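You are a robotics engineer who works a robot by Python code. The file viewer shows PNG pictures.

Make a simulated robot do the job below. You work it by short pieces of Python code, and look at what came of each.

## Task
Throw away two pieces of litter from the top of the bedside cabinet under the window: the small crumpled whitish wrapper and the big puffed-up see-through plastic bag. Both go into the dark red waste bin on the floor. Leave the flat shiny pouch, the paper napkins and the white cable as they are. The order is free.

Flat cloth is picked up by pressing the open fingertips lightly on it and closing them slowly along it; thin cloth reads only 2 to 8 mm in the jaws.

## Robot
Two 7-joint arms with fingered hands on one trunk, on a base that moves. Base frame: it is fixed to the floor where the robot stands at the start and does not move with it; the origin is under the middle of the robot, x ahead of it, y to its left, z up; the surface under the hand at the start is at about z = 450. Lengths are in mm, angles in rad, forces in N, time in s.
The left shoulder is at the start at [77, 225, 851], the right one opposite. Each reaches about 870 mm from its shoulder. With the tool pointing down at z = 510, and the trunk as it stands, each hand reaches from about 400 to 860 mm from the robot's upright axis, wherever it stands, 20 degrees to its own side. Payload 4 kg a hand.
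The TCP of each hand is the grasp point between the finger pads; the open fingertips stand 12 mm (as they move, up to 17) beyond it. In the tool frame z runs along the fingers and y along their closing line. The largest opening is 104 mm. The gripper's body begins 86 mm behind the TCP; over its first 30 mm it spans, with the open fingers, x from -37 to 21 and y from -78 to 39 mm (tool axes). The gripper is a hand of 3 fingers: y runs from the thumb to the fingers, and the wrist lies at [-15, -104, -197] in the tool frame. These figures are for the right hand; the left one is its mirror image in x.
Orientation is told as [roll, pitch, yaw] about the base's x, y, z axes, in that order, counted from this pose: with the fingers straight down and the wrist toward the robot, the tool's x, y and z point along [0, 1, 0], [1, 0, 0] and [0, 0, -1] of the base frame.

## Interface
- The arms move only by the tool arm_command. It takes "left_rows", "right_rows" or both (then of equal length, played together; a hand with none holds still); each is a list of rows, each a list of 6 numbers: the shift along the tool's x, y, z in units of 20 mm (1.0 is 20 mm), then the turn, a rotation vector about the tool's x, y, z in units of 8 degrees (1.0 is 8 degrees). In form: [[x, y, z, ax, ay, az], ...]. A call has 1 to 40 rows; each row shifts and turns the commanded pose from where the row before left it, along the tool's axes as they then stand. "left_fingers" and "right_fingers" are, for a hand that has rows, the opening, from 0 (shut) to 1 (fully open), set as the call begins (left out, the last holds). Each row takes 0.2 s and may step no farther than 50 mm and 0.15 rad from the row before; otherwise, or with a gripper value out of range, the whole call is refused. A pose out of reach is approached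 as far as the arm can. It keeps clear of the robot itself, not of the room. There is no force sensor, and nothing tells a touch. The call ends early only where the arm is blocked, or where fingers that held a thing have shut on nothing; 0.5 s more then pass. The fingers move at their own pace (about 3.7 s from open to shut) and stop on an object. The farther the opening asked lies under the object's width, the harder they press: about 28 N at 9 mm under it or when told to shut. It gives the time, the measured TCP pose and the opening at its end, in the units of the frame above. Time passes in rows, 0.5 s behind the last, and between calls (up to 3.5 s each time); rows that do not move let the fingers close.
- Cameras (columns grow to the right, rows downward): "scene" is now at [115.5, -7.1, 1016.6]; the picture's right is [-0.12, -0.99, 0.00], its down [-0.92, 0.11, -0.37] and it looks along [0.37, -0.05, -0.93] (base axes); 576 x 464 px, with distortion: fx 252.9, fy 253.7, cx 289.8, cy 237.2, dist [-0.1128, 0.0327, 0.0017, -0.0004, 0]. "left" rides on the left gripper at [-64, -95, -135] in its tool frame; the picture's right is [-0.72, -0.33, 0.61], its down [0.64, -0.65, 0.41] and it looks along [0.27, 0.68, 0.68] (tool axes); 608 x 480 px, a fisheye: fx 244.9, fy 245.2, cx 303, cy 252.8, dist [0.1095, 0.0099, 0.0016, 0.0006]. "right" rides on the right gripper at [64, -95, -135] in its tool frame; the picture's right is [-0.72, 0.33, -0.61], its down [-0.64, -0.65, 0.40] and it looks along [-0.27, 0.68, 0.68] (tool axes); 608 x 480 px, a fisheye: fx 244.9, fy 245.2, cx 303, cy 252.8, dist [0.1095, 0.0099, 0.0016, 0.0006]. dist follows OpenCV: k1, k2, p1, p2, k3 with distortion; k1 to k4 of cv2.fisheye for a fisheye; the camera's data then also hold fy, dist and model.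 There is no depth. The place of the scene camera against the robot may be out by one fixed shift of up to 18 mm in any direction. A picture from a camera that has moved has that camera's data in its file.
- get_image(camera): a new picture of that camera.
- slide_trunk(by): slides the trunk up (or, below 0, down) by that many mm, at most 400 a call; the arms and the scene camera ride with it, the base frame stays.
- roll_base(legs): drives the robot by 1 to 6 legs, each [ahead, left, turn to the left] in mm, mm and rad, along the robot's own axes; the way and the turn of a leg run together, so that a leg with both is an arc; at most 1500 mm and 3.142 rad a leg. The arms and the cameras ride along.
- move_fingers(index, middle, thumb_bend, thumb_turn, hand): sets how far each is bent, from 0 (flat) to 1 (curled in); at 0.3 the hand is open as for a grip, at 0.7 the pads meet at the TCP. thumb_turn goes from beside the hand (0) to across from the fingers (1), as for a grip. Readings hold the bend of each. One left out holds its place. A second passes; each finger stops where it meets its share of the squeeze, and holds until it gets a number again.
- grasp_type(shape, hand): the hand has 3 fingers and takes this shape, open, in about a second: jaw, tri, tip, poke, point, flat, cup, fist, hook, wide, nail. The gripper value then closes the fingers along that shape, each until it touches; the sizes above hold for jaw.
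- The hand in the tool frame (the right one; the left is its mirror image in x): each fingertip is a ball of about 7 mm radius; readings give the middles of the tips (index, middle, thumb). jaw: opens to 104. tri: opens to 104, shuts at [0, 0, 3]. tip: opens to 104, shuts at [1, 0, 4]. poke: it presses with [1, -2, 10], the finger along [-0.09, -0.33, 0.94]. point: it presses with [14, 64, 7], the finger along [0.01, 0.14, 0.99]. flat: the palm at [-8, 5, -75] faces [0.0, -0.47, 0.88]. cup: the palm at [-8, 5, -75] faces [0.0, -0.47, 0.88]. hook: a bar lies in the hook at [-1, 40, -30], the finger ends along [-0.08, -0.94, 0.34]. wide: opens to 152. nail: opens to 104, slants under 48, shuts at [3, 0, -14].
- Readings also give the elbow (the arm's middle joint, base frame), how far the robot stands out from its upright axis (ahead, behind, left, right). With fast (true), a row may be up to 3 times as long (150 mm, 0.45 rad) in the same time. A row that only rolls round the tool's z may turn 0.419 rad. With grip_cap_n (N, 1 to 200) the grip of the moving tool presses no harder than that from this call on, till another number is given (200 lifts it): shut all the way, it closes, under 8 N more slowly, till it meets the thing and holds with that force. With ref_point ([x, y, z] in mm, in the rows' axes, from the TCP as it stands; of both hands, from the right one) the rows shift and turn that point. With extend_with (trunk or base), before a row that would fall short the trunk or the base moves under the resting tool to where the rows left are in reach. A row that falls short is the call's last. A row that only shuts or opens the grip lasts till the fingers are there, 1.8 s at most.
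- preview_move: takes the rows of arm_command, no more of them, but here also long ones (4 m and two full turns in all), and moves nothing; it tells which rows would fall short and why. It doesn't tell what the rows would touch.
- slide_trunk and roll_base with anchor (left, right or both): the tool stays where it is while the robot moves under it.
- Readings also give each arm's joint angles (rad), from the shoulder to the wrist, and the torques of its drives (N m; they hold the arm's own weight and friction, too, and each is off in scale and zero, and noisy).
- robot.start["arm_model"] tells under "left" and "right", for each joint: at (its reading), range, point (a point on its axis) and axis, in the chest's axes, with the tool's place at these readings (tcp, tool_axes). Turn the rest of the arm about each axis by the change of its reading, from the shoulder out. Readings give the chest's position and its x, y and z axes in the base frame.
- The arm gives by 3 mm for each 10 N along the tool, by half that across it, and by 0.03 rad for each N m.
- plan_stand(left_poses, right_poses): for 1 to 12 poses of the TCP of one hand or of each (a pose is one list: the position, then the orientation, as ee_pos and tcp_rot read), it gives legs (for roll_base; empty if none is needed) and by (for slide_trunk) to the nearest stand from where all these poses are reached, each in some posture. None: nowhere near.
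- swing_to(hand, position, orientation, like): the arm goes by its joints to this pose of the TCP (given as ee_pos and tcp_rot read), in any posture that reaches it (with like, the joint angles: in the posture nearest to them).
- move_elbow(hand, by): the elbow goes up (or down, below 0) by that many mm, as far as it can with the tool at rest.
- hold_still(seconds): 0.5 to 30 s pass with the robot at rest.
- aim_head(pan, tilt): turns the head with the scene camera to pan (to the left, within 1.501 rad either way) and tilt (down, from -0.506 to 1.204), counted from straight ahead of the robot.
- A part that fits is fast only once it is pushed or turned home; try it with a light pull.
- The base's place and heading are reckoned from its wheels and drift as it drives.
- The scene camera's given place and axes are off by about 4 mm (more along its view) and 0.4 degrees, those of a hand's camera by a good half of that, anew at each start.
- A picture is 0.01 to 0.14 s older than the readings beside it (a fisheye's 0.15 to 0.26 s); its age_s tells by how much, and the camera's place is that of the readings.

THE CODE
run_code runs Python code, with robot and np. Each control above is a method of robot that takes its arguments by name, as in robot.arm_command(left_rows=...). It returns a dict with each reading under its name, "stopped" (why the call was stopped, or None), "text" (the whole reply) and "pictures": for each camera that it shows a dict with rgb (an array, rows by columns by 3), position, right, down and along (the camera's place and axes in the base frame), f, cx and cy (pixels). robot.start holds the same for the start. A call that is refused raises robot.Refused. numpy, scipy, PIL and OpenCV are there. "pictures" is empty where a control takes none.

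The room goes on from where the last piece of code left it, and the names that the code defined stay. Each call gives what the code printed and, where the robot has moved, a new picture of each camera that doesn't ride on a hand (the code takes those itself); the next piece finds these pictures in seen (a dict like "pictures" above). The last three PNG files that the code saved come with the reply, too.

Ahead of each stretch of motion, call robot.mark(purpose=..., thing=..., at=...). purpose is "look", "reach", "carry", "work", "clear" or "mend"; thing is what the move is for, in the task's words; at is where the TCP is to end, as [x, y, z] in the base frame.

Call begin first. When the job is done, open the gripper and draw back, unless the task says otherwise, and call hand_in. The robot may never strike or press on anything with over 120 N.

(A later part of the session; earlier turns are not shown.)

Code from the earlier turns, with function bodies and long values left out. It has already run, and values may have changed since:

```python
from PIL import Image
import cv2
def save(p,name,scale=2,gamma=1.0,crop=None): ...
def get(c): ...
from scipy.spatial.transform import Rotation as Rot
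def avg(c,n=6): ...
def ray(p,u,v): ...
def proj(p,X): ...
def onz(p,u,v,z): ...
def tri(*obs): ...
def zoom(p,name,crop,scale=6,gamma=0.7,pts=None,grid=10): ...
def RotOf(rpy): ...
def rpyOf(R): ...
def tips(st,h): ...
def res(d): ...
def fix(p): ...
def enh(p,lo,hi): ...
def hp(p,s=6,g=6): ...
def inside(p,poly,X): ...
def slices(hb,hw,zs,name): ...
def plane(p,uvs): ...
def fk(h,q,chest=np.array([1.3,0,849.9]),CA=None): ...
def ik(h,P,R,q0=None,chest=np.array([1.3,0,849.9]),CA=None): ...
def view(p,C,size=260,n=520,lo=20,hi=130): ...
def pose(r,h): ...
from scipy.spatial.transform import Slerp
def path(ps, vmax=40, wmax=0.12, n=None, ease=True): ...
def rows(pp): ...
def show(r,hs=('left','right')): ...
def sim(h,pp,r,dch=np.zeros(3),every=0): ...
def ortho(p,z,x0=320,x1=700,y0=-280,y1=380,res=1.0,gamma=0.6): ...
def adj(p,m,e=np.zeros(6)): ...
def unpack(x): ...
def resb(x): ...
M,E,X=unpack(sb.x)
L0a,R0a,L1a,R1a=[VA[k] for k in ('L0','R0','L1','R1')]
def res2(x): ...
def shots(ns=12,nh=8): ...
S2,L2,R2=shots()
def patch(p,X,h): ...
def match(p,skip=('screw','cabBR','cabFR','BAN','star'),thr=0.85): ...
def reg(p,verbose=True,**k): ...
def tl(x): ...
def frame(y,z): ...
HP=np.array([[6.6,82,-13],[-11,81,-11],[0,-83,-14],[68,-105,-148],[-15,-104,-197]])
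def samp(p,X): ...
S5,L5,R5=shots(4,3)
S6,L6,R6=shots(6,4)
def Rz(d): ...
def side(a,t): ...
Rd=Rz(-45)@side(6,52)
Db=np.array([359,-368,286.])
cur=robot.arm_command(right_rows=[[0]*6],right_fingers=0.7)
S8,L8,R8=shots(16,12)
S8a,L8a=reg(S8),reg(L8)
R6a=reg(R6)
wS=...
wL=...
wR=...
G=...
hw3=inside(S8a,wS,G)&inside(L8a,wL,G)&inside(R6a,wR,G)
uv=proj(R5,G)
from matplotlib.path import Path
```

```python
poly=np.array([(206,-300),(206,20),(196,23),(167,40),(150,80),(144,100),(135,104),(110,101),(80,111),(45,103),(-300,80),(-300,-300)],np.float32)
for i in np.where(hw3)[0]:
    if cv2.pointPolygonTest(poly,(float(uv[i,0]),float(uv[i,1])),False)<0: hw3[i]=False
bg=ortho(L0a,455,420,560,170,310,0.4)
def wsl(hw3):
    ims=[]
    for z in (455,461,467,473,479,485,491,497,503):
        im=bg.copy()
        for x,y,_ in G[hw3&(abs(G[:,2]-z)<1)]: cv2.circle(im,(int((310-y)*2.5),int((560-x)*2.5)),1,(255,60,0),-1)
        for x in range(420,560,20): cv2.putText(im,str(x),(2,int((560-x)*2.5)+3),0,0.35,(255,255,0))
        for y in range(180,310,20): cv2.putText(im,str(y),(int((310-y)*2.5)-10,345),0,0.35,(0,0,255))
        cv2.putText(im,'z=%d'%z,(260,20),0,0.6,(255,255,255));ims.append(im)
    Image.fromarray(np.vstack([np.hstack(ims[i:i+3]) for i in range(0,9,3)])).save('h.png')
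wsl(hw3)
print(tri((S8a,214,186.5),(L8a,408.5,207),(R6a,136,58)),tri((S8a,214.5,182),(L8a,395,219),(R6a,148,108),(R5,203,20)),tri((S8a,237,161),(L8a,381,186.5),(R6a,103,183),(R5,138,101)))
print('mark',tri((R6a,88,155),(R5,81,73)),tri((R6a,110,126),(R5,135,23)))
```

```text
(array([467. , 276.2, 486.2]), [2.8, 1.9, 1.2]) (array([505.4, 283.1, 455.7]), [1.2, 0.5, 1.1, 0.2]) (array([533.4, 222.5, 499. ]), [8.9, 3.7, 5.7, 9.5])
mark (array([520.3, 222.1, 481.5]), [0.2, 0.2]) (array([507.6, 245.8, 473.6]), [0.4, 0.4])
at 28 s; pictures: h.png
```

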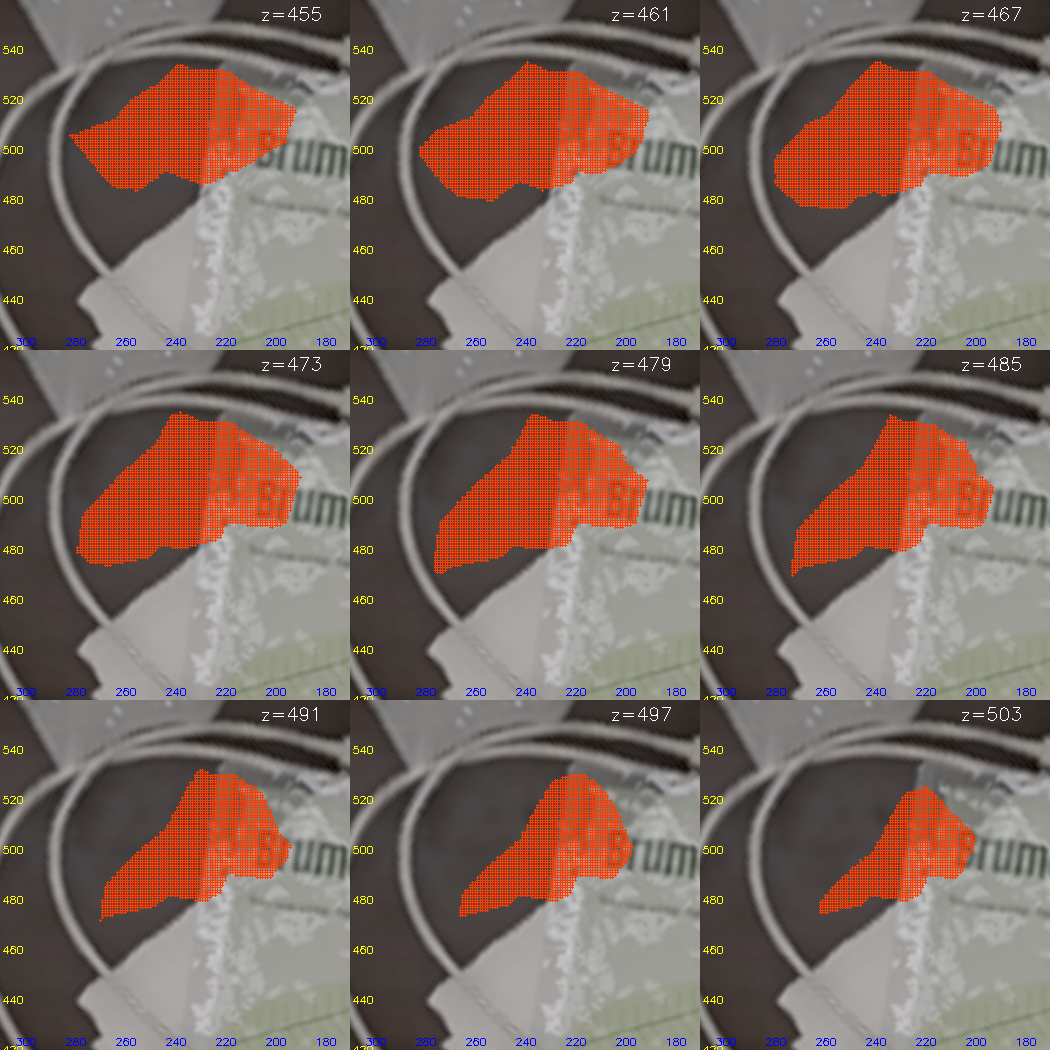

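```python
Rw=RotOf([0,0,0.33]);Gw=np.array([504,240,479.]);PreW=Gw+[0,0,65]
def mix(A,B,s): return Slerp([0,1],Rot.from_matrix([A,B]))(s).as_matrix()
wp=[(Db,Rd),(np.array([368,-375,420.]),Rd),(np.array([455,-360,580.]),mix(Rd,Rw,0.15)),(np.array([525,-130,650.]),mix(Rd,Rw,0.5)),(np.array([508,150,620.]),mix(Rd,Rw,0.92)),(PreW,Rw)]
pp=path(wp,vmax=40);print(len(pp),max(np.linalg.norm(r[:3]) for r in rows(pp))*20)
HP2=np.array([[6,45,8],[-11,45,8],[0,-45,8],[68,-105,-148]])
for P,R in pp[::2]: print(P.round(),(P+HP2@R.T).round().tolist())
sim('right',pp+[(Gw,Rw)],cur,every=4)
pv=robot.preview_move(right_rows=rows(pp+[(Gw,Rw)]));print(pv['text'])
if 'every row is in reach' in pv['text']:
    robot.mark(purpose='reach',thing='the small crumpled whitish wrapper',at=Gw.tolist())
    cur=robot.arm_command(right_rows=rows(pp),right_fingers=0.5);show(cur,['right'])
    S9,L9,R9=shots(8,8)
    save(R9,'r.png',2,0.7);zoom(L9,'l.png',(320,100,460,250),7,0.7)
```

```text
28 46.86718018321977
[ 359. -368.  286.] [[392.0, -339.0, 272.0], [400.0, -345.0, 285.0], [331.0, -404.0, 286.0], [176.0, -327.0, 334.0]]
[ 360. -372.  330.] [[393.0, -343.0, 315.0], [401.0, -349.0, 329.0], [333.0, -408.0, 329.0], [177.0, -331.0, 378.0]]
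[ 366. -375.  405.] [[399.0, -346.0, 391.0], [407.0, -352.0, 404.0], [339.0, -411.0, 405.0], [183.0, -334.0, 454.0]]
[ 389. -373.  481.] [[422.0, -344.0, 468.0], [431.0, -351.0, 480.0], [361.0, -409.0, 480.0], [208.0, -330.0, 535.0]]
[ 434. -366.  553.] [[468.0, -337.0, 540.0], [476.0, -345.0, 552.0], [404.0, -401.0, 550.0], [255.0, -320.0, 613.0]]
[ 467. -349.  594.] [[501.0, -321.0, 582.0], [510.0, -331.0, 593.0], [436.0, -383.0, 590.0], [292.0, -302.0, 663.0]]
[ 496. -288.  623.] [[531.0, -260.0, 612.0], [540.0, -271.0, 622.0], [463.0, -319.0, 618.0], [327.0, -238.0, 705.0]]
[ 518. -200.  644.] [[554.0, -174.0, 633.0], [562.0, -185.0, 642.0], [483.0, -229.0, 637.0], [355.0, -150.0, 737.0]]
[ 525. -118.  650.] [[562.0, -93.0, 640.0], [570.0, -106.0, 648.0], [489.0, -145.0, 643.0], [369.0, -69.0, 754.0]]
[522. -41. 647.] [[560.0, -16.0, 638.0], [568.0, -30.0, 643.0], [484.0, -65.0, 639.0], [374.0, 7.0, 763.0]]
[516.  39. 639.] [[555.0, 62.0, 631.0], [562.0, 48.0, 635.0], [476.0, 18.0, 631.0], [376.0, 83.0, 766.0]]
[510. 115. 628.] [[550.0, 137.0, 619.0], [556.0, 121.0, 621.0], [469.0, 97.0, 619.0], [379.0, 153.0, 764.0]]
[507. 180. 605.] [[547.0, 201.0, 597.0], [553.0, 185.0, 598.0], [465.0, 164.0, 597.0], [381.0, 214.0, 749.0]]
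[504. 231. 555.] [[545.0, 251.0, 547.0], [551.0, 235.0, 547.0], [462.0, 216.0, 547.0], [382.0, 261.0, 702.0]]
   [ 359. -368.  286.] [ 0.25  1.28 -1.59  1.57 -1.13 -0.85  1.5 ] [[126.0, -393.0, 737.0], [192.0, -328.0, 429.0]]
   [ 366. -375.  405.] [ 0.32  1.64 -1.56  1.97 -1.01 -0.8   1.4 ] [[110.0, -416.0, 847.0], [199.0, -335.0, 549.0]]
   [ 434. -366.  553.] [ 0.54  1.98 -1.37  2.22 -0.48 -0.46  1.17] [[83.0, -400.0, 955.0], [276.0, -332.0, 707.0]]
   [ 496. -288.  623.] [ 0.69  1.9  -1.09  2.27  0.59 -0.56  0.46] [[105.0, -402.0, 946.0], [352.0, -265.0, 794.0]]
   [ 525. -118.  650.] [ 0.97  1.44 -1.01  2.31  0.81 -1.14  0.59] [[226.0, -383.0, 869.0], [398.0, -114.0, 834.0]]
   [516.  39. 639.] [ 1.11  0.97 -1.06  2.22  0.77 -1.45  0.92] [[335.0, -292.0, 811.0], [406.0, 20.0, 833.0]]
   [507. 180. 605.] [ 1.14  0.56 -1.13  1.98  0.67 -1.52  1.17] [[382.0, -179.0, 764.0], [409.0, 139.0, 802.0]]
   [504. 240. 479.] [ 1.02  0.34 -1.3   1.69  0.44 -1.32  1.27] [[364.0, -125.0, 700.0], [410.0, 192.0, 676.0]]
right q [ 1.02  0.34 -1.3   1.69  0.44 -1.32  1.27] err 0.0 elbow,wrist [[364.0, -125.0, 700.0], [410.0, 192.0, 676.0]]
every row is in reach
right fingertips at the last pose, as now bent (base frame): [[558.0, 266.0, 476.0], [565.0, 250.0, 475.0], [447.0, 222.0, 478.0]]
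stopped None t 34.5 base [1.2, 128.2, 0.004] chest [1.1, 129.6, 850.3] out [582.0, 307.0, 590.0, 313.0]
right [506.8, 244.3, 545.0] [-0.001, -0.006, 0.332] w 75.8 bend [0.41, 0.41, 0.41, 0.99] elbow [380.3, -130.6, 722.6] q [1.08, 0.363, -1.201, 1.794, 0.524, -1.442, 1.234] tips [[6.0, 45.4, 4.3], [-11.1, 44.9, 4.1], [-0.3, -45.9, 2.8]]
at 34 s; pictures: scene, r.png, l.png
```

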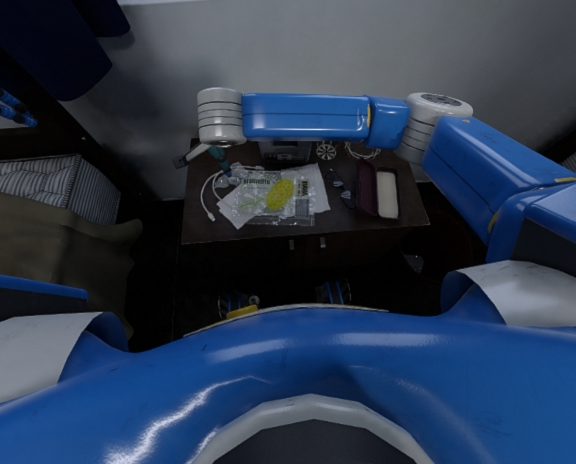

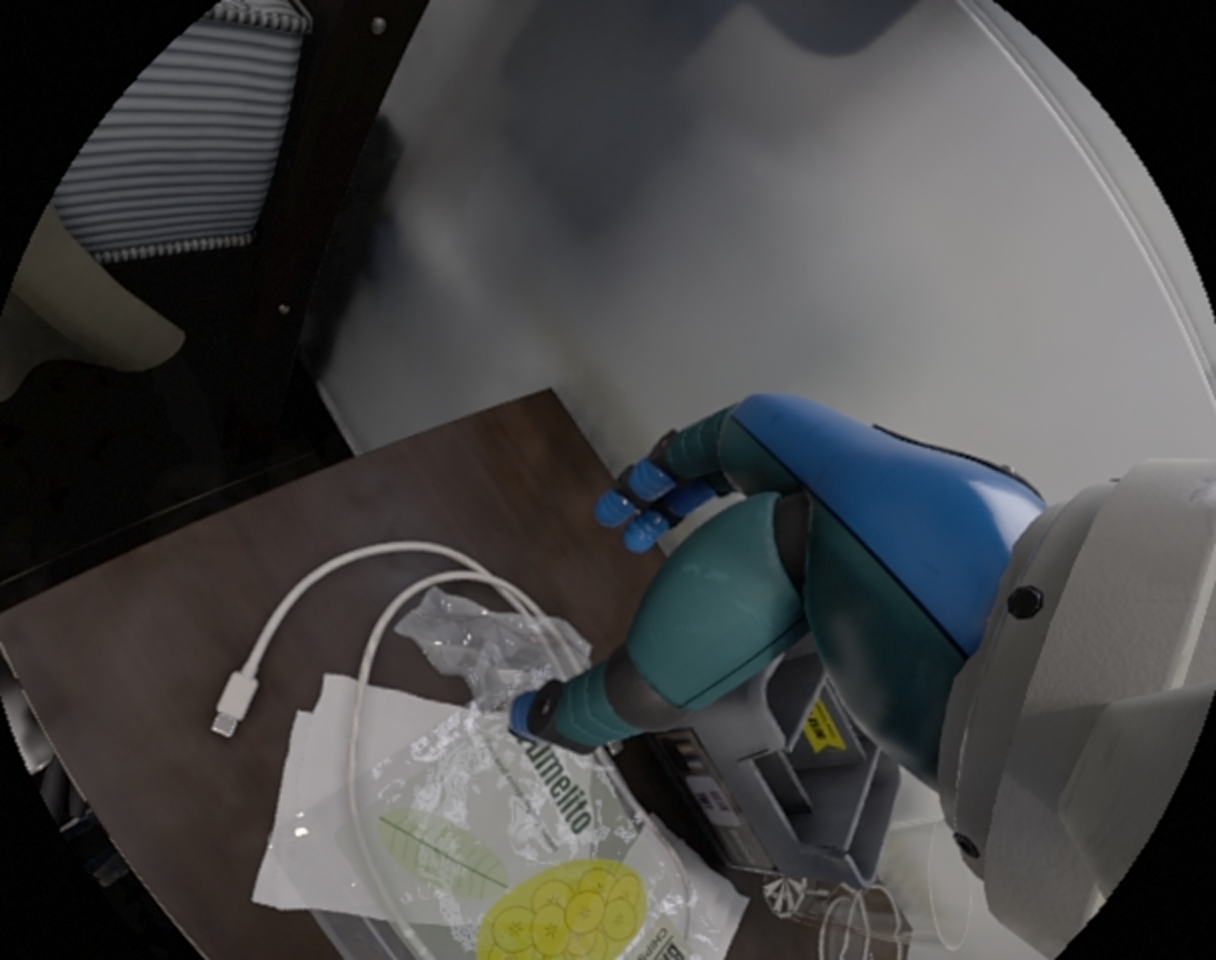

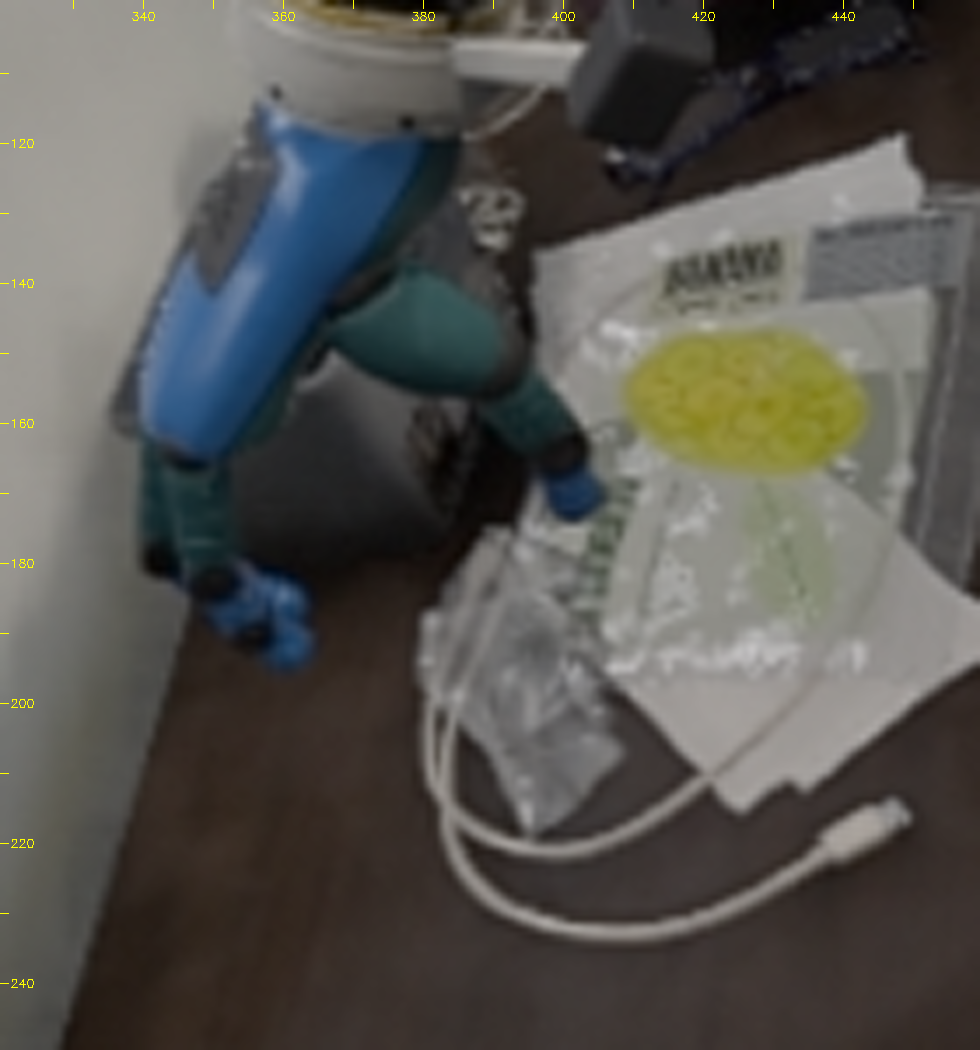

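```python
R9a=reg(R9)
pts=[Gw+Rw@np.array(v) for v in ([0,-46,3],[0,0,4],[6,45,4],[-11,45,4])]+[[467,276,486],[505.4,283,455.7],[520,222,481.5],[507.6,245.8,473.6]]
zoom(enh(R9a,10,160),'r.png',(175,265,325,385),8,0.9,pts=pts)
print(tri((R9a,197,314),(R6a,136,58),(L8a,408.5,207)),tri((R9a,217,293),(R6a,148,108),(L8a,395,219)))
```

```text
{'plug1': [0.6, -1.4], 'napBR': [1.6, -3.8], 'napF': [0.4, -2.4], 'napL': [0.6, -1.7], 'lito': [1.6, -2.4], 'yelT': [1.4, -5.3]}
  shift [-0.5  1.6 -2. ] [0.0004 0.0001 0.0008]
(array([465.9, 277.6, 485.4]), [0.4, 0.3, 0.3]) (array([505.2, 283.7, 457.1]), [0.3, 0.3, 0.2])
at 34 s; pictures: r.png
```

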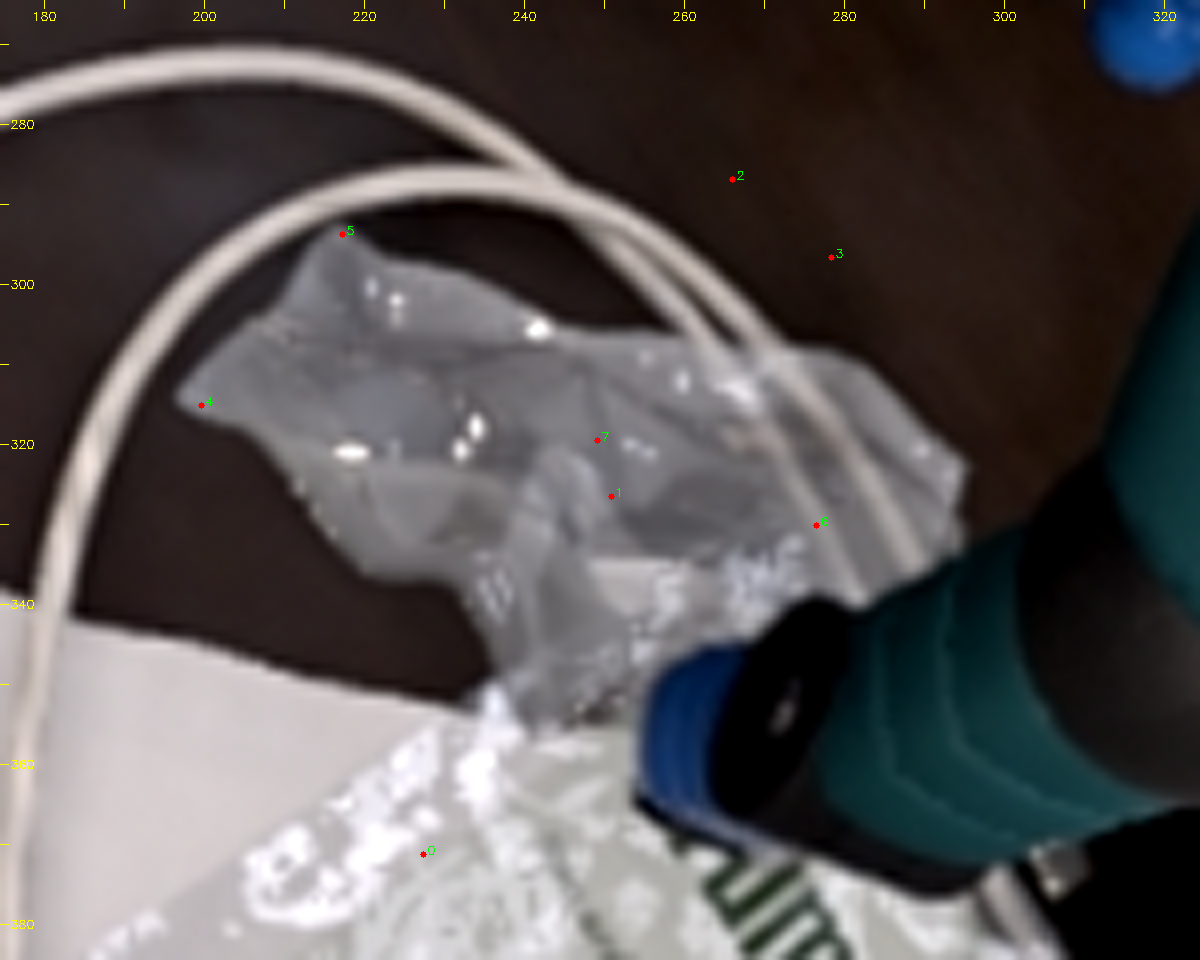

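```python
Gw=np.array([506,236,478.])
pp=path([pose(cur,'right'),(Gw,Rw)],vmax=15)
robot.mark(purpose='reach',thing='the small crumpled whitish wrapper',at=Gw.tolist())
cur=robot.arm_command(right_rows=rows(pp));show(cur,['right']);print(tips(cur,'right').round())
R10=adj(avg('right',2),M['R']);zoom(R10,'r0.png',(100,150,400,420),3,0.7)
if cur['stopped'] is None and np.linalg.norm(pose(cur,'right')[0]-Gw)<7 and tips(cur,'right')[:,2].min()>470:
    cur=robot.arm_command(right_rows=[[0]*6],right_fingers=0.0);show(cur,['right'])
S11,L11,R11=shots(3,4)
zoom(R11,'r.png',(100,150,400,420),3,0.7);zoom(L11,'l.png',(320,100,460,250),7,0.7)
```

```text
stopped None t 36.3 base [1.2, 128.2, 0.004] chest [1.1, 129.7, 850.3] out [579.0, 307.0, 591.0, 315.0]
right [503.3, 233.4, 476.5] [0.001, 0.004, 0.325] w 75.8 bend [0.41, 0.41, 0.41, 0.99] elbow [360.1, -134.1, 696.9] q [0.988, 0.363, -1.286, 1.726, 0.422, -1.328, 1.258] tips [[6.0, 45.4, 4.3], [-11.1, 44.9, 4.1], [-0.3, -45.9, 2.8]]
[[544. 254. 472.]
 [549. 237. 472.]
 [460. 218. 474.]]
stopped None t 39.9 base [1.1, 128.2, 0.004] chest [1.1, 129.7, 850.3] out [552.0, 307.0, 591.0, 315.0]
right [503.6, 233.2, 476.9] [0.001, 0.004, 0.325] w 0.0 bend [0.7, 0.71, 0.7, 1.0] elbow [362.8, -134.8, 694.9] q [0.99, 0.363, -1.286, 1.726, 0.422, -1.328, 1.257] tips [[6.7, 2.6, 4.2], [-11.0, 0.6, 4.4], [-1.1, -9.8, 4.2]]
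at 40 s; pictures: scene, r0.png, r.png, l.png
```

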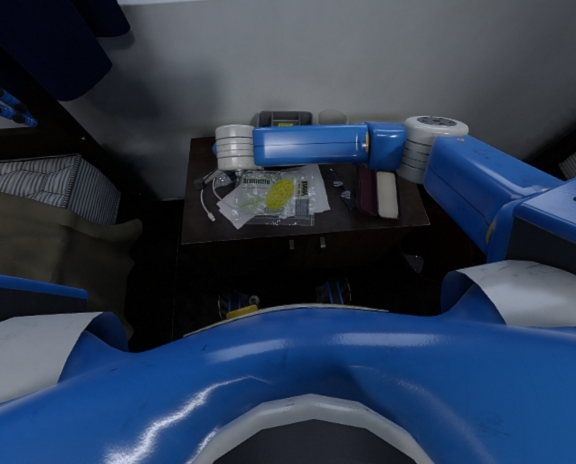

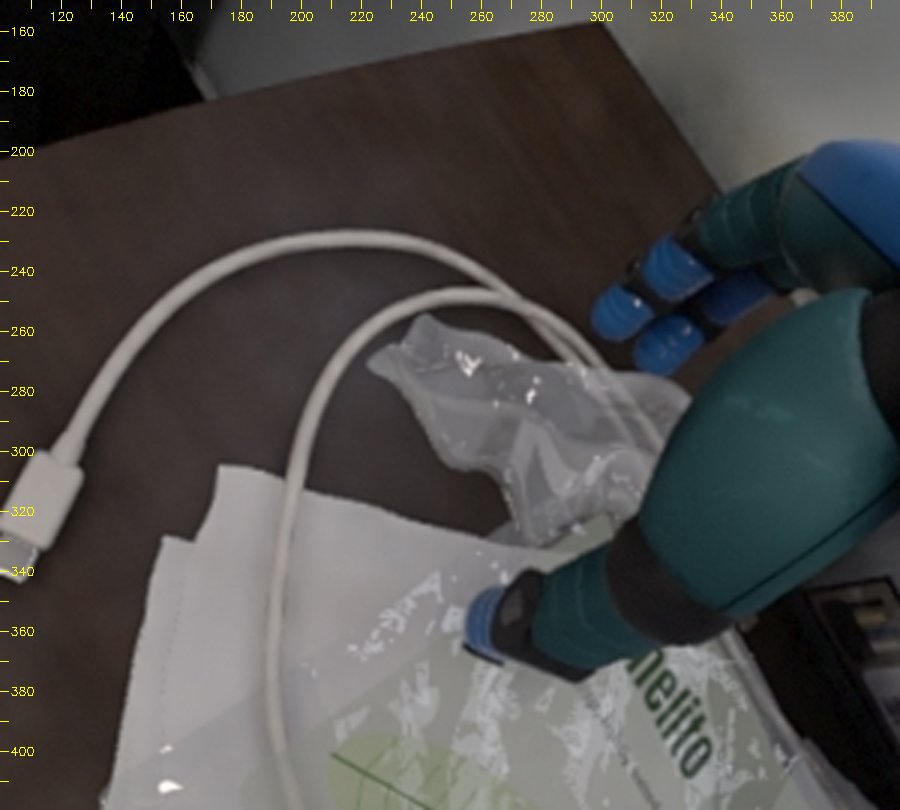

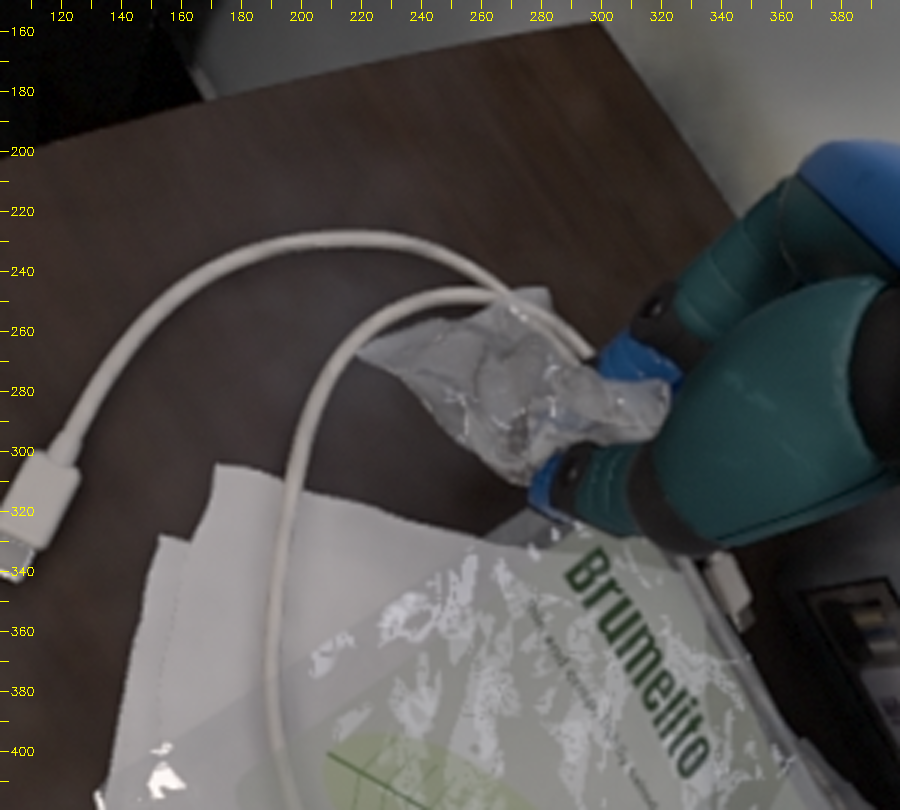

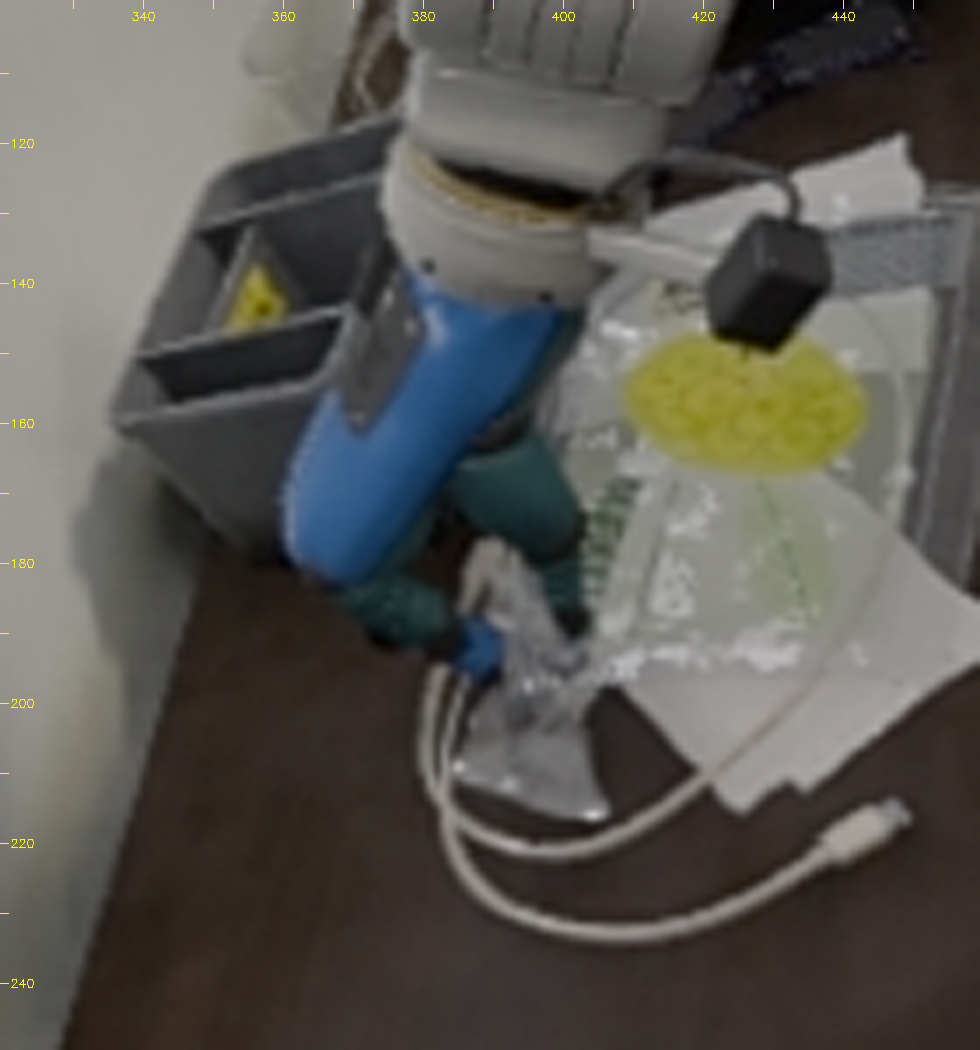

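```python
Dw=np.array([324,-372,265.])
robot.mark(purpose='carry',thing='the small crumpled whitish wrapper',at=Dw.tolist())
P0,R0_=pose(cur,'right')
UpW=np.array([500,225,570.])
pp=path([(P0,R0_),(UpW,R0_)],vmax=20)
cur=robot.arm_command(right_rows=rows(pp));show(cur,['right'])
S12,L12,R12=shots(3,4)
save(R12,'r.png',2,0.7);zoom(L12,'l.png',(320,100,460,250),7,0.7)
Rdw=RotOf([0,0,-0.3])
wp=[pose(cur,'right'),(np.array([500,110,635.]),mix(Rw,Rdw,0.15)),(np.array([500,-130,635.]),mix(Rw,Rdw,0.55)),(np.array([440,-360,560.]),mix(Rw,Rdw,0.95)),(np.array([335,-378,420.]),Rdw),(Dw,Rdw)]
pp=path(wp,vmax=40);print(len(pp),max(np.linalg.norm(r[:3]) for r in rows(pp))*20)
for P,R in pp[-12:]: print(P.round(),(P+HP[3:]@R.T).round().tolist())
sim('right',pp,cur,every=4)
pv=robot.preview_move(right_rows=rows(pp));print(pv['text'])
```

```text
stopped None t 42.0 base [1.1, 128.2, 0.004] chest [1.2, 129.6, 849.8] out [548.0, 307.0, 591.0, 328.0]
right [500.8, 225.4, 568.9] [0.001, 0.004, 0.325] w 0.0 bend [0.7, 0.71, 0.7, 1.0] elbow [380.6, -141.4, 734.9] q [1.094, 0.422, -1.162, 1.883, 0.574, -1.496, 1.232] tips [[5.9, 1.5, 3.5], [-11.7, 0.6, 3.9], [-1.1, -9.8, 4.2]]
27 47.74354180213807
[ 463. -326.  589.] [[374.0, -238.0, 737.0], [358.0, -320.0, 786.0]]
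[ 450. -351.  572.] [[364.0, -260.0, 720.0], [345.0, -341.0, 769.0]]
[ 435. -362.  554.] [[352.0, -269.0, 702.0], [331.0, -349.0, 751.0]]
[ 410. -368.  529.] [[328.0, -274.0, 677.0], [306.0, -354.0, 726.0]]
[ 380. -373.  497.] [[298.0, -278.0, 645.0], [276.0, -358.0, 694.0]]
[ 352. -377.  461.] [[271.0, -281.0, 609.0], [249.0, -361.0, 658.0]]
[ 336. -378.  425.] [[256.0, -282.0, 573.0], [232.0, -362.0, 622.0]]
[ 331. -378.  390.] [[251.0, -282.0, 538.0], [227.0, -361.0, 587.0]]
[ 327. -377.  351.] [[247.0, -281.0, 499.0], [224.0, -361.0, 548.0]]
[ 325. -375.  311.] [[245.0, -280.0, 459.0], [221.0, -359.0, 508.0]]
[ 324. -373.  280.] [[244.0, -277.0, 428.0], [220.0, -357.0, 477.0]]
[ 324. -372.  265.] [[244.0, -276.0, 413.0], [220.0, -356.0, 462.0]]
   [501. 225. 569.] [ 1.09  0.42 -1.16  1.87  0.58 -1.49  1.23] [[380.0, -141.0, 734.0], [407.0, 178.0, 766.0]]
   [500. 120. 634.] [ 1.07  0.72 -0.99  2.14  0.73 -1.59  1.22] [[362.0, -232.0, 767.0], [402.0, 80.0, 832.0]]
   [500. -36. 635.] [ 0.84  1.17 -0.82  2.31  0.84 -1.43  1.17] [[267.0, -352.0, 798.0], [397.0, -60.0, 832.0]]
   [ 494. -200.  628.] [ 0.56  1.67 -0.69  2.26  0.99 -1.    1.1 ] [[147.0, -407.0, 890.0], [389.0, -207.0, 825.0]]
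   [ 450. -351.  572.] [ 0.32  1.98 -0.89  2.09  0.9  -0.48  1.21] [[94.0, -397.0, 962.0], [345.0, -341.0, 769.0]]
   [ 352. -377.  461.] [ 0.14  1.91 -1.14  2.1  -0.11 -0.42  2.1 ] [[90.0, -405.0, 935.0], [248.0, -361.0, 659.0]]
   [ 325. -375.  311.] [ 0.02  1.48 -1.16  1.75 -0.44 -0.48  2.22] [[88.0, -412.0, 796.0], [221.0, -359.0, 508.0]]
right q [ 0.01  1.34 -1.16  1.59 -0.52 -0.45  2.24] err 0.0 elbow,wrist [[87.0, -401.0, 751.0], [220.0, -356.0, 462.0]]
every row is in reach
right fingertips at the last pose, as now bent (base frame): [[327.0, -367.0, 263.0], [320.0, -384.0, 262.0], [314.0, -370.0, 262.0]]
at 42 s; pictures: scene, r.png, l.png
```

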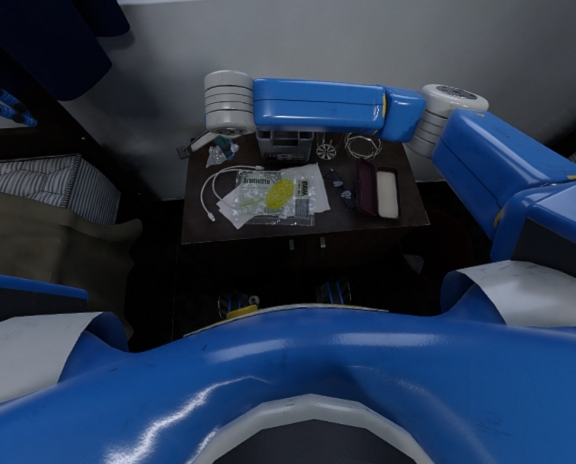

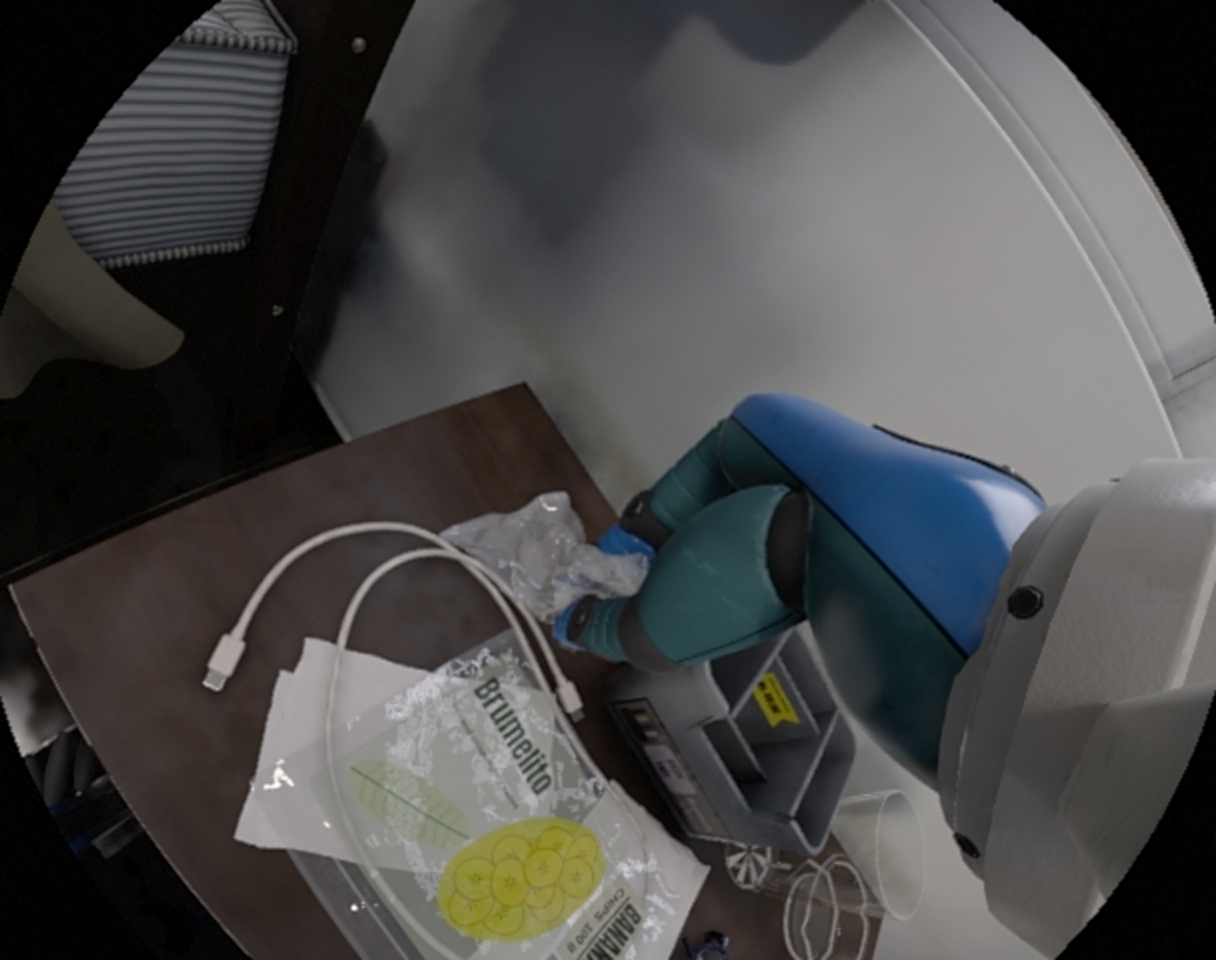

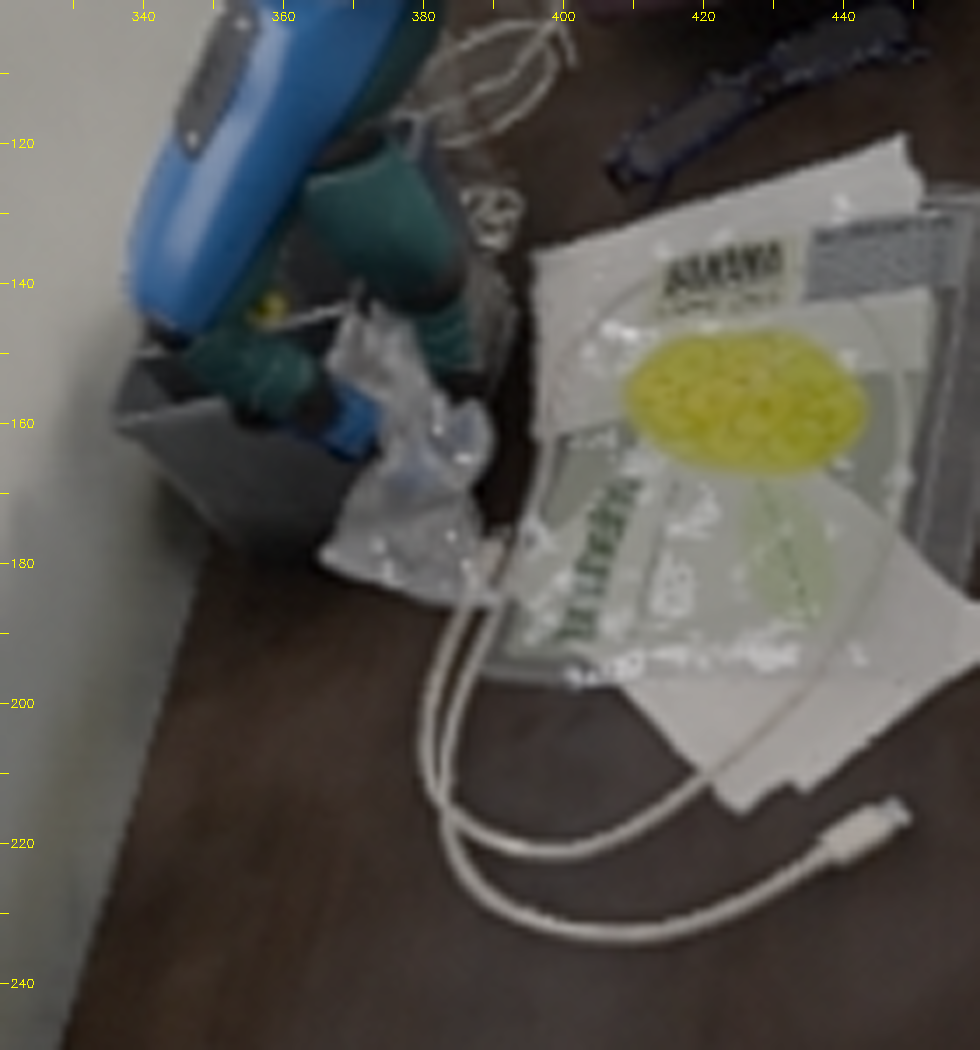

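```python
Dw=np.array([324,-372,245.]);wp[-1]=(Dw,Rdw)
pp=path(wp,vmax=40);print(len(pp),max(np.linalg.norm(r[:3]) for r in rows(pp))*20)
pv=robot.preview_move(right_rows=rows(pp));print(pv['text'])
if 'every row is in reach' in pv['text']:
    robot.mark(purpose='carry',thing='the small crumpled whitish wrapper',at=Dw.tolist())
    cur=robot.arm_command(right_rows=rows(pp));show(cur,['right'])
    S13,L13,R13=shots(6,3)
    save(R13,'r.png',2,0.55);zoom(S13,'s.png',(370,180,500,300),6,0.5)
```

```text
28 46.55415320309261
every row is in reach
right fingertips at the last pose, as now bent (base frame): [[327.0, -367.0, 243.0], [320.0, -383.0, 242.0], [314.0, -370.0, 242.0]]
stopped None t 48.0 base [1.1, 128.2, 0.004] chest [0.6, 127.6, 850.4] out [480.0, 307.0, 589.0, 588.0]
right [323.2, -372.2, 246.7] [-0.001, 0.003, -0.294] w 0.0 bend [0.7, 0.72, 0.7, 1.0] elbow [90.0, -395.7, 735.9] q [0.016, 1.292, -1.164, 1.527, -0.565, -0.436, 2.269] tips [[5.9, 1.5, 3.5], [-11.7, 0.6, 3.9], [-1.1, -9.8, 4.2]]
at 48 s; pictures: scene, r.png, s.png
```

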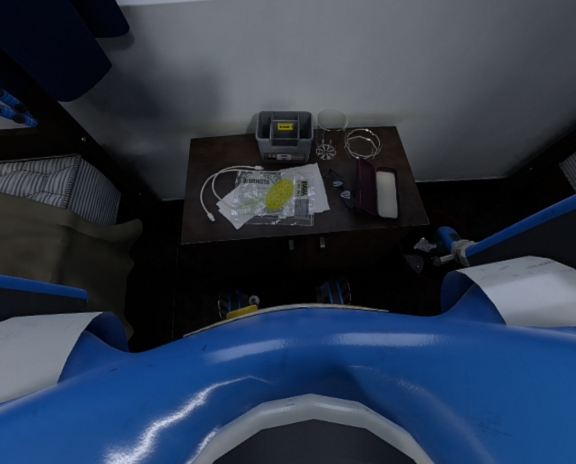

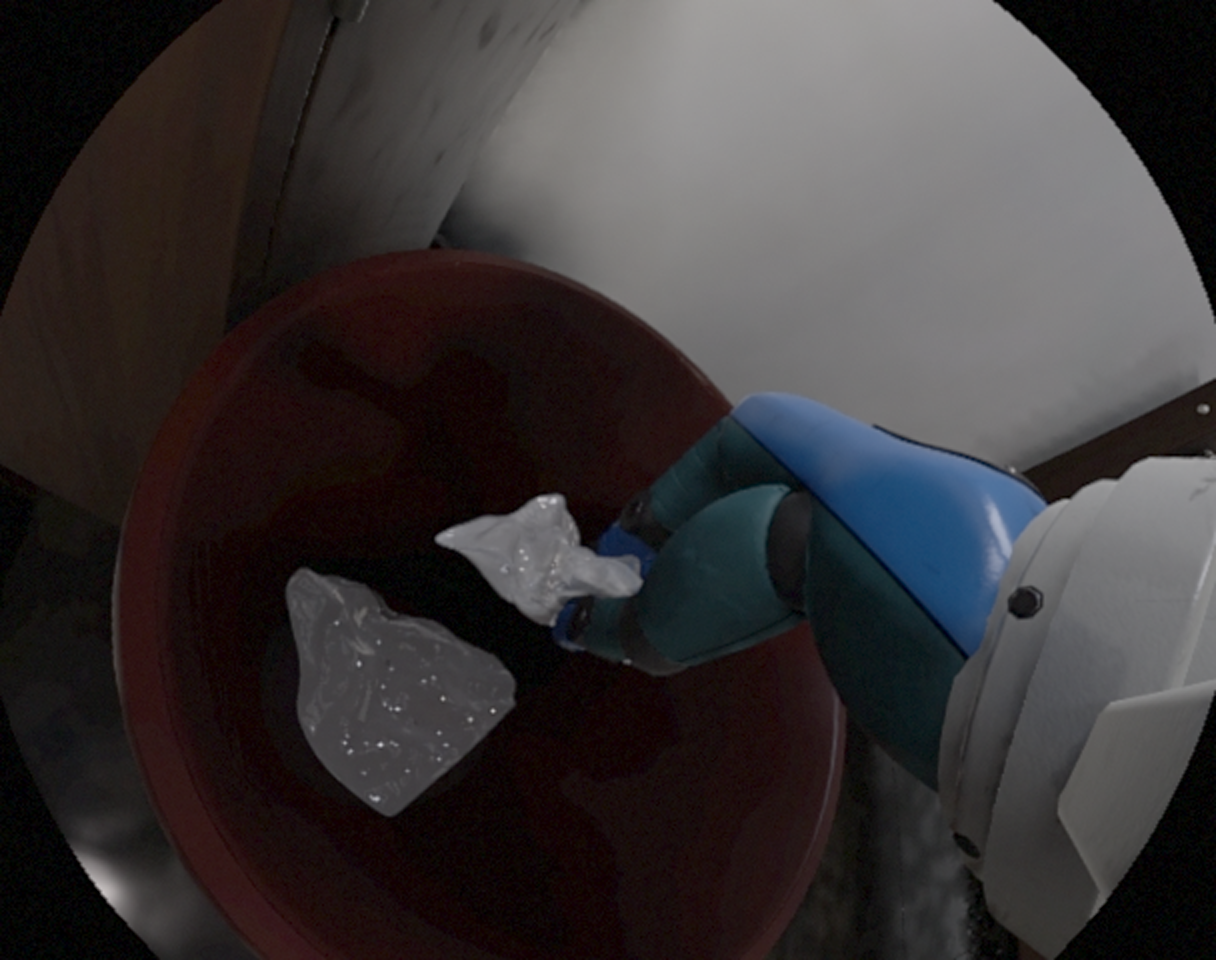

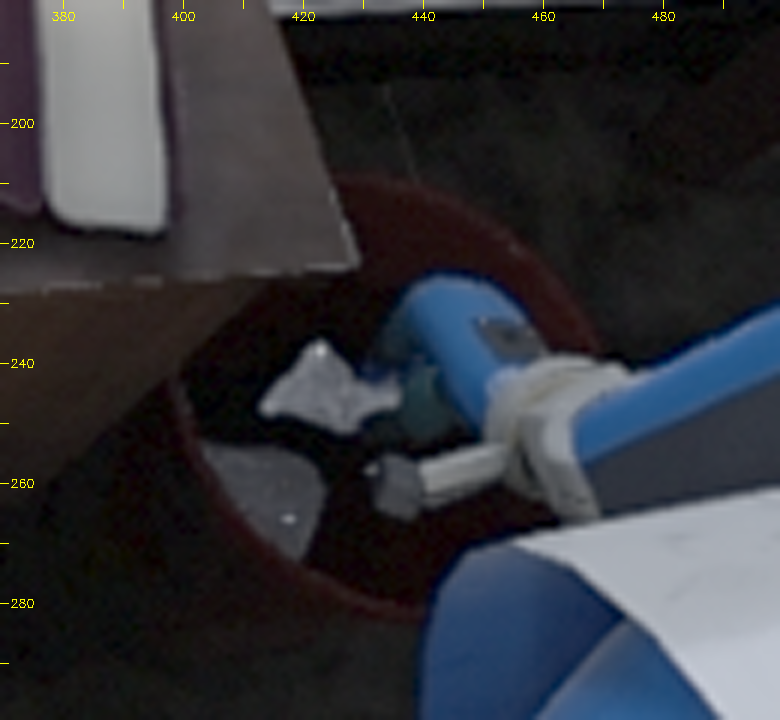

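```python
End=np.array([350,-390,520.])
robot.mark(purpose='clear',thing='the small crumpled whitish wrapper',at=End.tolist())
cur=robot.arm_command(right_rows=[[0]*6],right_fingers=0.75);show(cur,['right'])
R14=avg('right',3);save(R14,'r.png',2,0.55)
```

```text
stopped None t 50.1 base [1.1, 128.2, 0.004] chest [0.7, 127.6, 850.3] out [480.0, 307.0, 589.0, 588.0]
right [323.9, -372.1, 246.9] [-0.001, 0.003, -0.297] w 113.1 bend [0.28, 0.27, 0.38, 0.97] elbow [88.5, -394.1, 738.2] q [0.017, 1.292, -1.166, 1.529, -0.56, -0.44, 2.264] tips [[5.8, 64.5, 0.0], [-10.6, 64.0, 0.8], [-0.4, -65.0, -1.1]]
at 50 s; pictures: scene, r.png
```

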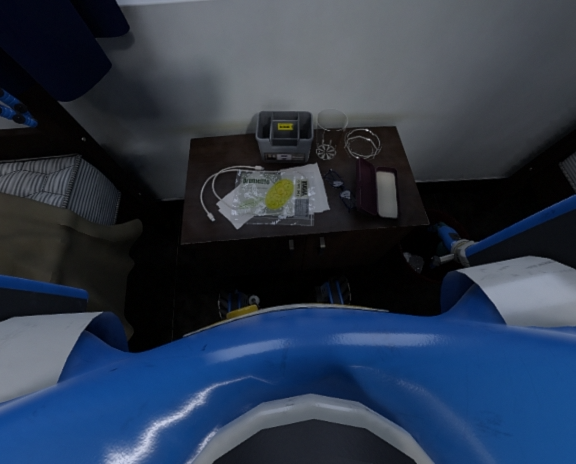

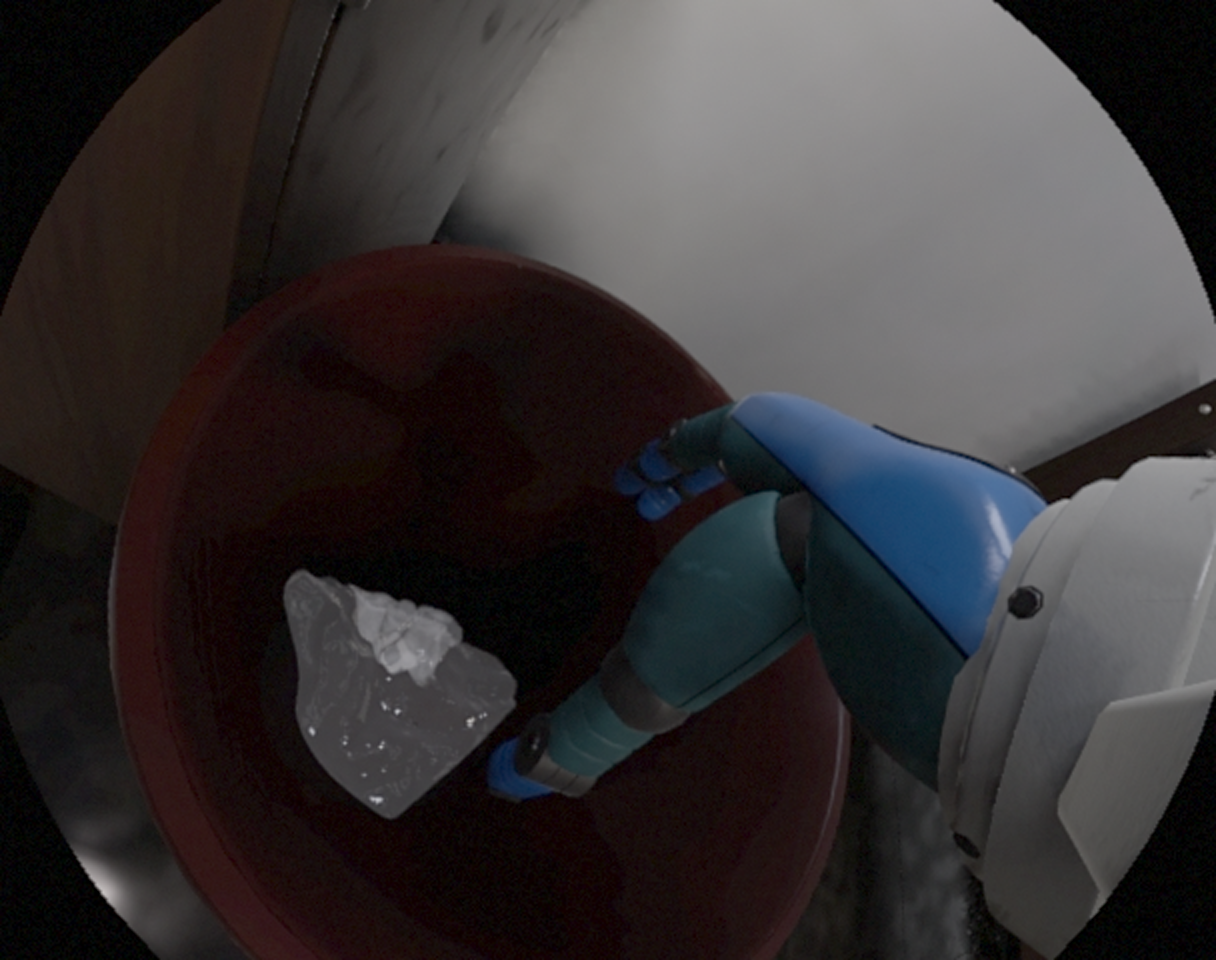

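```python
P0,R0_=pose(cur,'right');End=np.array([328,-385,480.])
robot.mark(purpose='clear',thing='the small crumpled whitish wrapper',at=End.tolist())
cur=robot.arm_command(right_rows=rows(path([(P0,R0_),(End,R0_)],vmax=38)));show(cur)
S15,L15,R15=shots(10,6)
save(R15,'r.png',2,0.55)
print({k:v[:2].round(1).tolist() for k,v in match(S15).items()})
Image.fromarray(np.vstack([ortho(p,453,240,720,-380,400,0.9) for p in (S2,S15)])).save('o.png')
```

```text
stopped None t 52.5 base [1.1, 128.2, 0.004] chest [0.7, 127.7, 850.3] out [480.0, 307.0, 589.0, 590.0]
left [410.1, 539.7, 747.9] [0.0, -0.05, -0.797] w 103.9 bend [0.3, 0.3, 0.3, 0.97] elbow [100.8, 648.8, 725.7] q [0.045, 1.117, 0.616, 1.988, 1.703, -1.71, -0.435] tips [[-5.4, 58.3, 3.7], [10.6, 59.4, 4.2], [0.2, -58.6, 2.2]]
right [328.0, -386.0, 480.7] [-0.001, 0.003, -0.297] w 113.1 bend [0.28, 0.27, 0.38, 0.97] elbow [85.7, -395.9, 970.4] q [-0.002, 2.028, -1.07, 2.149, -0.318, -0.401, 2.349] tips [[5.8, 64.5, 0.0], [-10.6, 64.0, 0.8], [-0.4, -65.0, -1.1]]
{'plug1': [0.7, -0.4], 'plug2': [0.6, -0.4], 'napBR': [0.4, 0.4], 'napFR': [0.3, 0.3], 'napF': [1.2, 0.1], 'napL': [0.6, -0.2], 'Bru': [1.1, -1.3], 'lito': [0.6, 0.3], 'pouchFR': [-0.3, 1.1], 'cabFL': [1.2, -1.3], 'yelT': [0.6, -2.7], 'yelB': [1.7, 0.6]}
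at 52 s; pictures: scene, r.png, o.png
```

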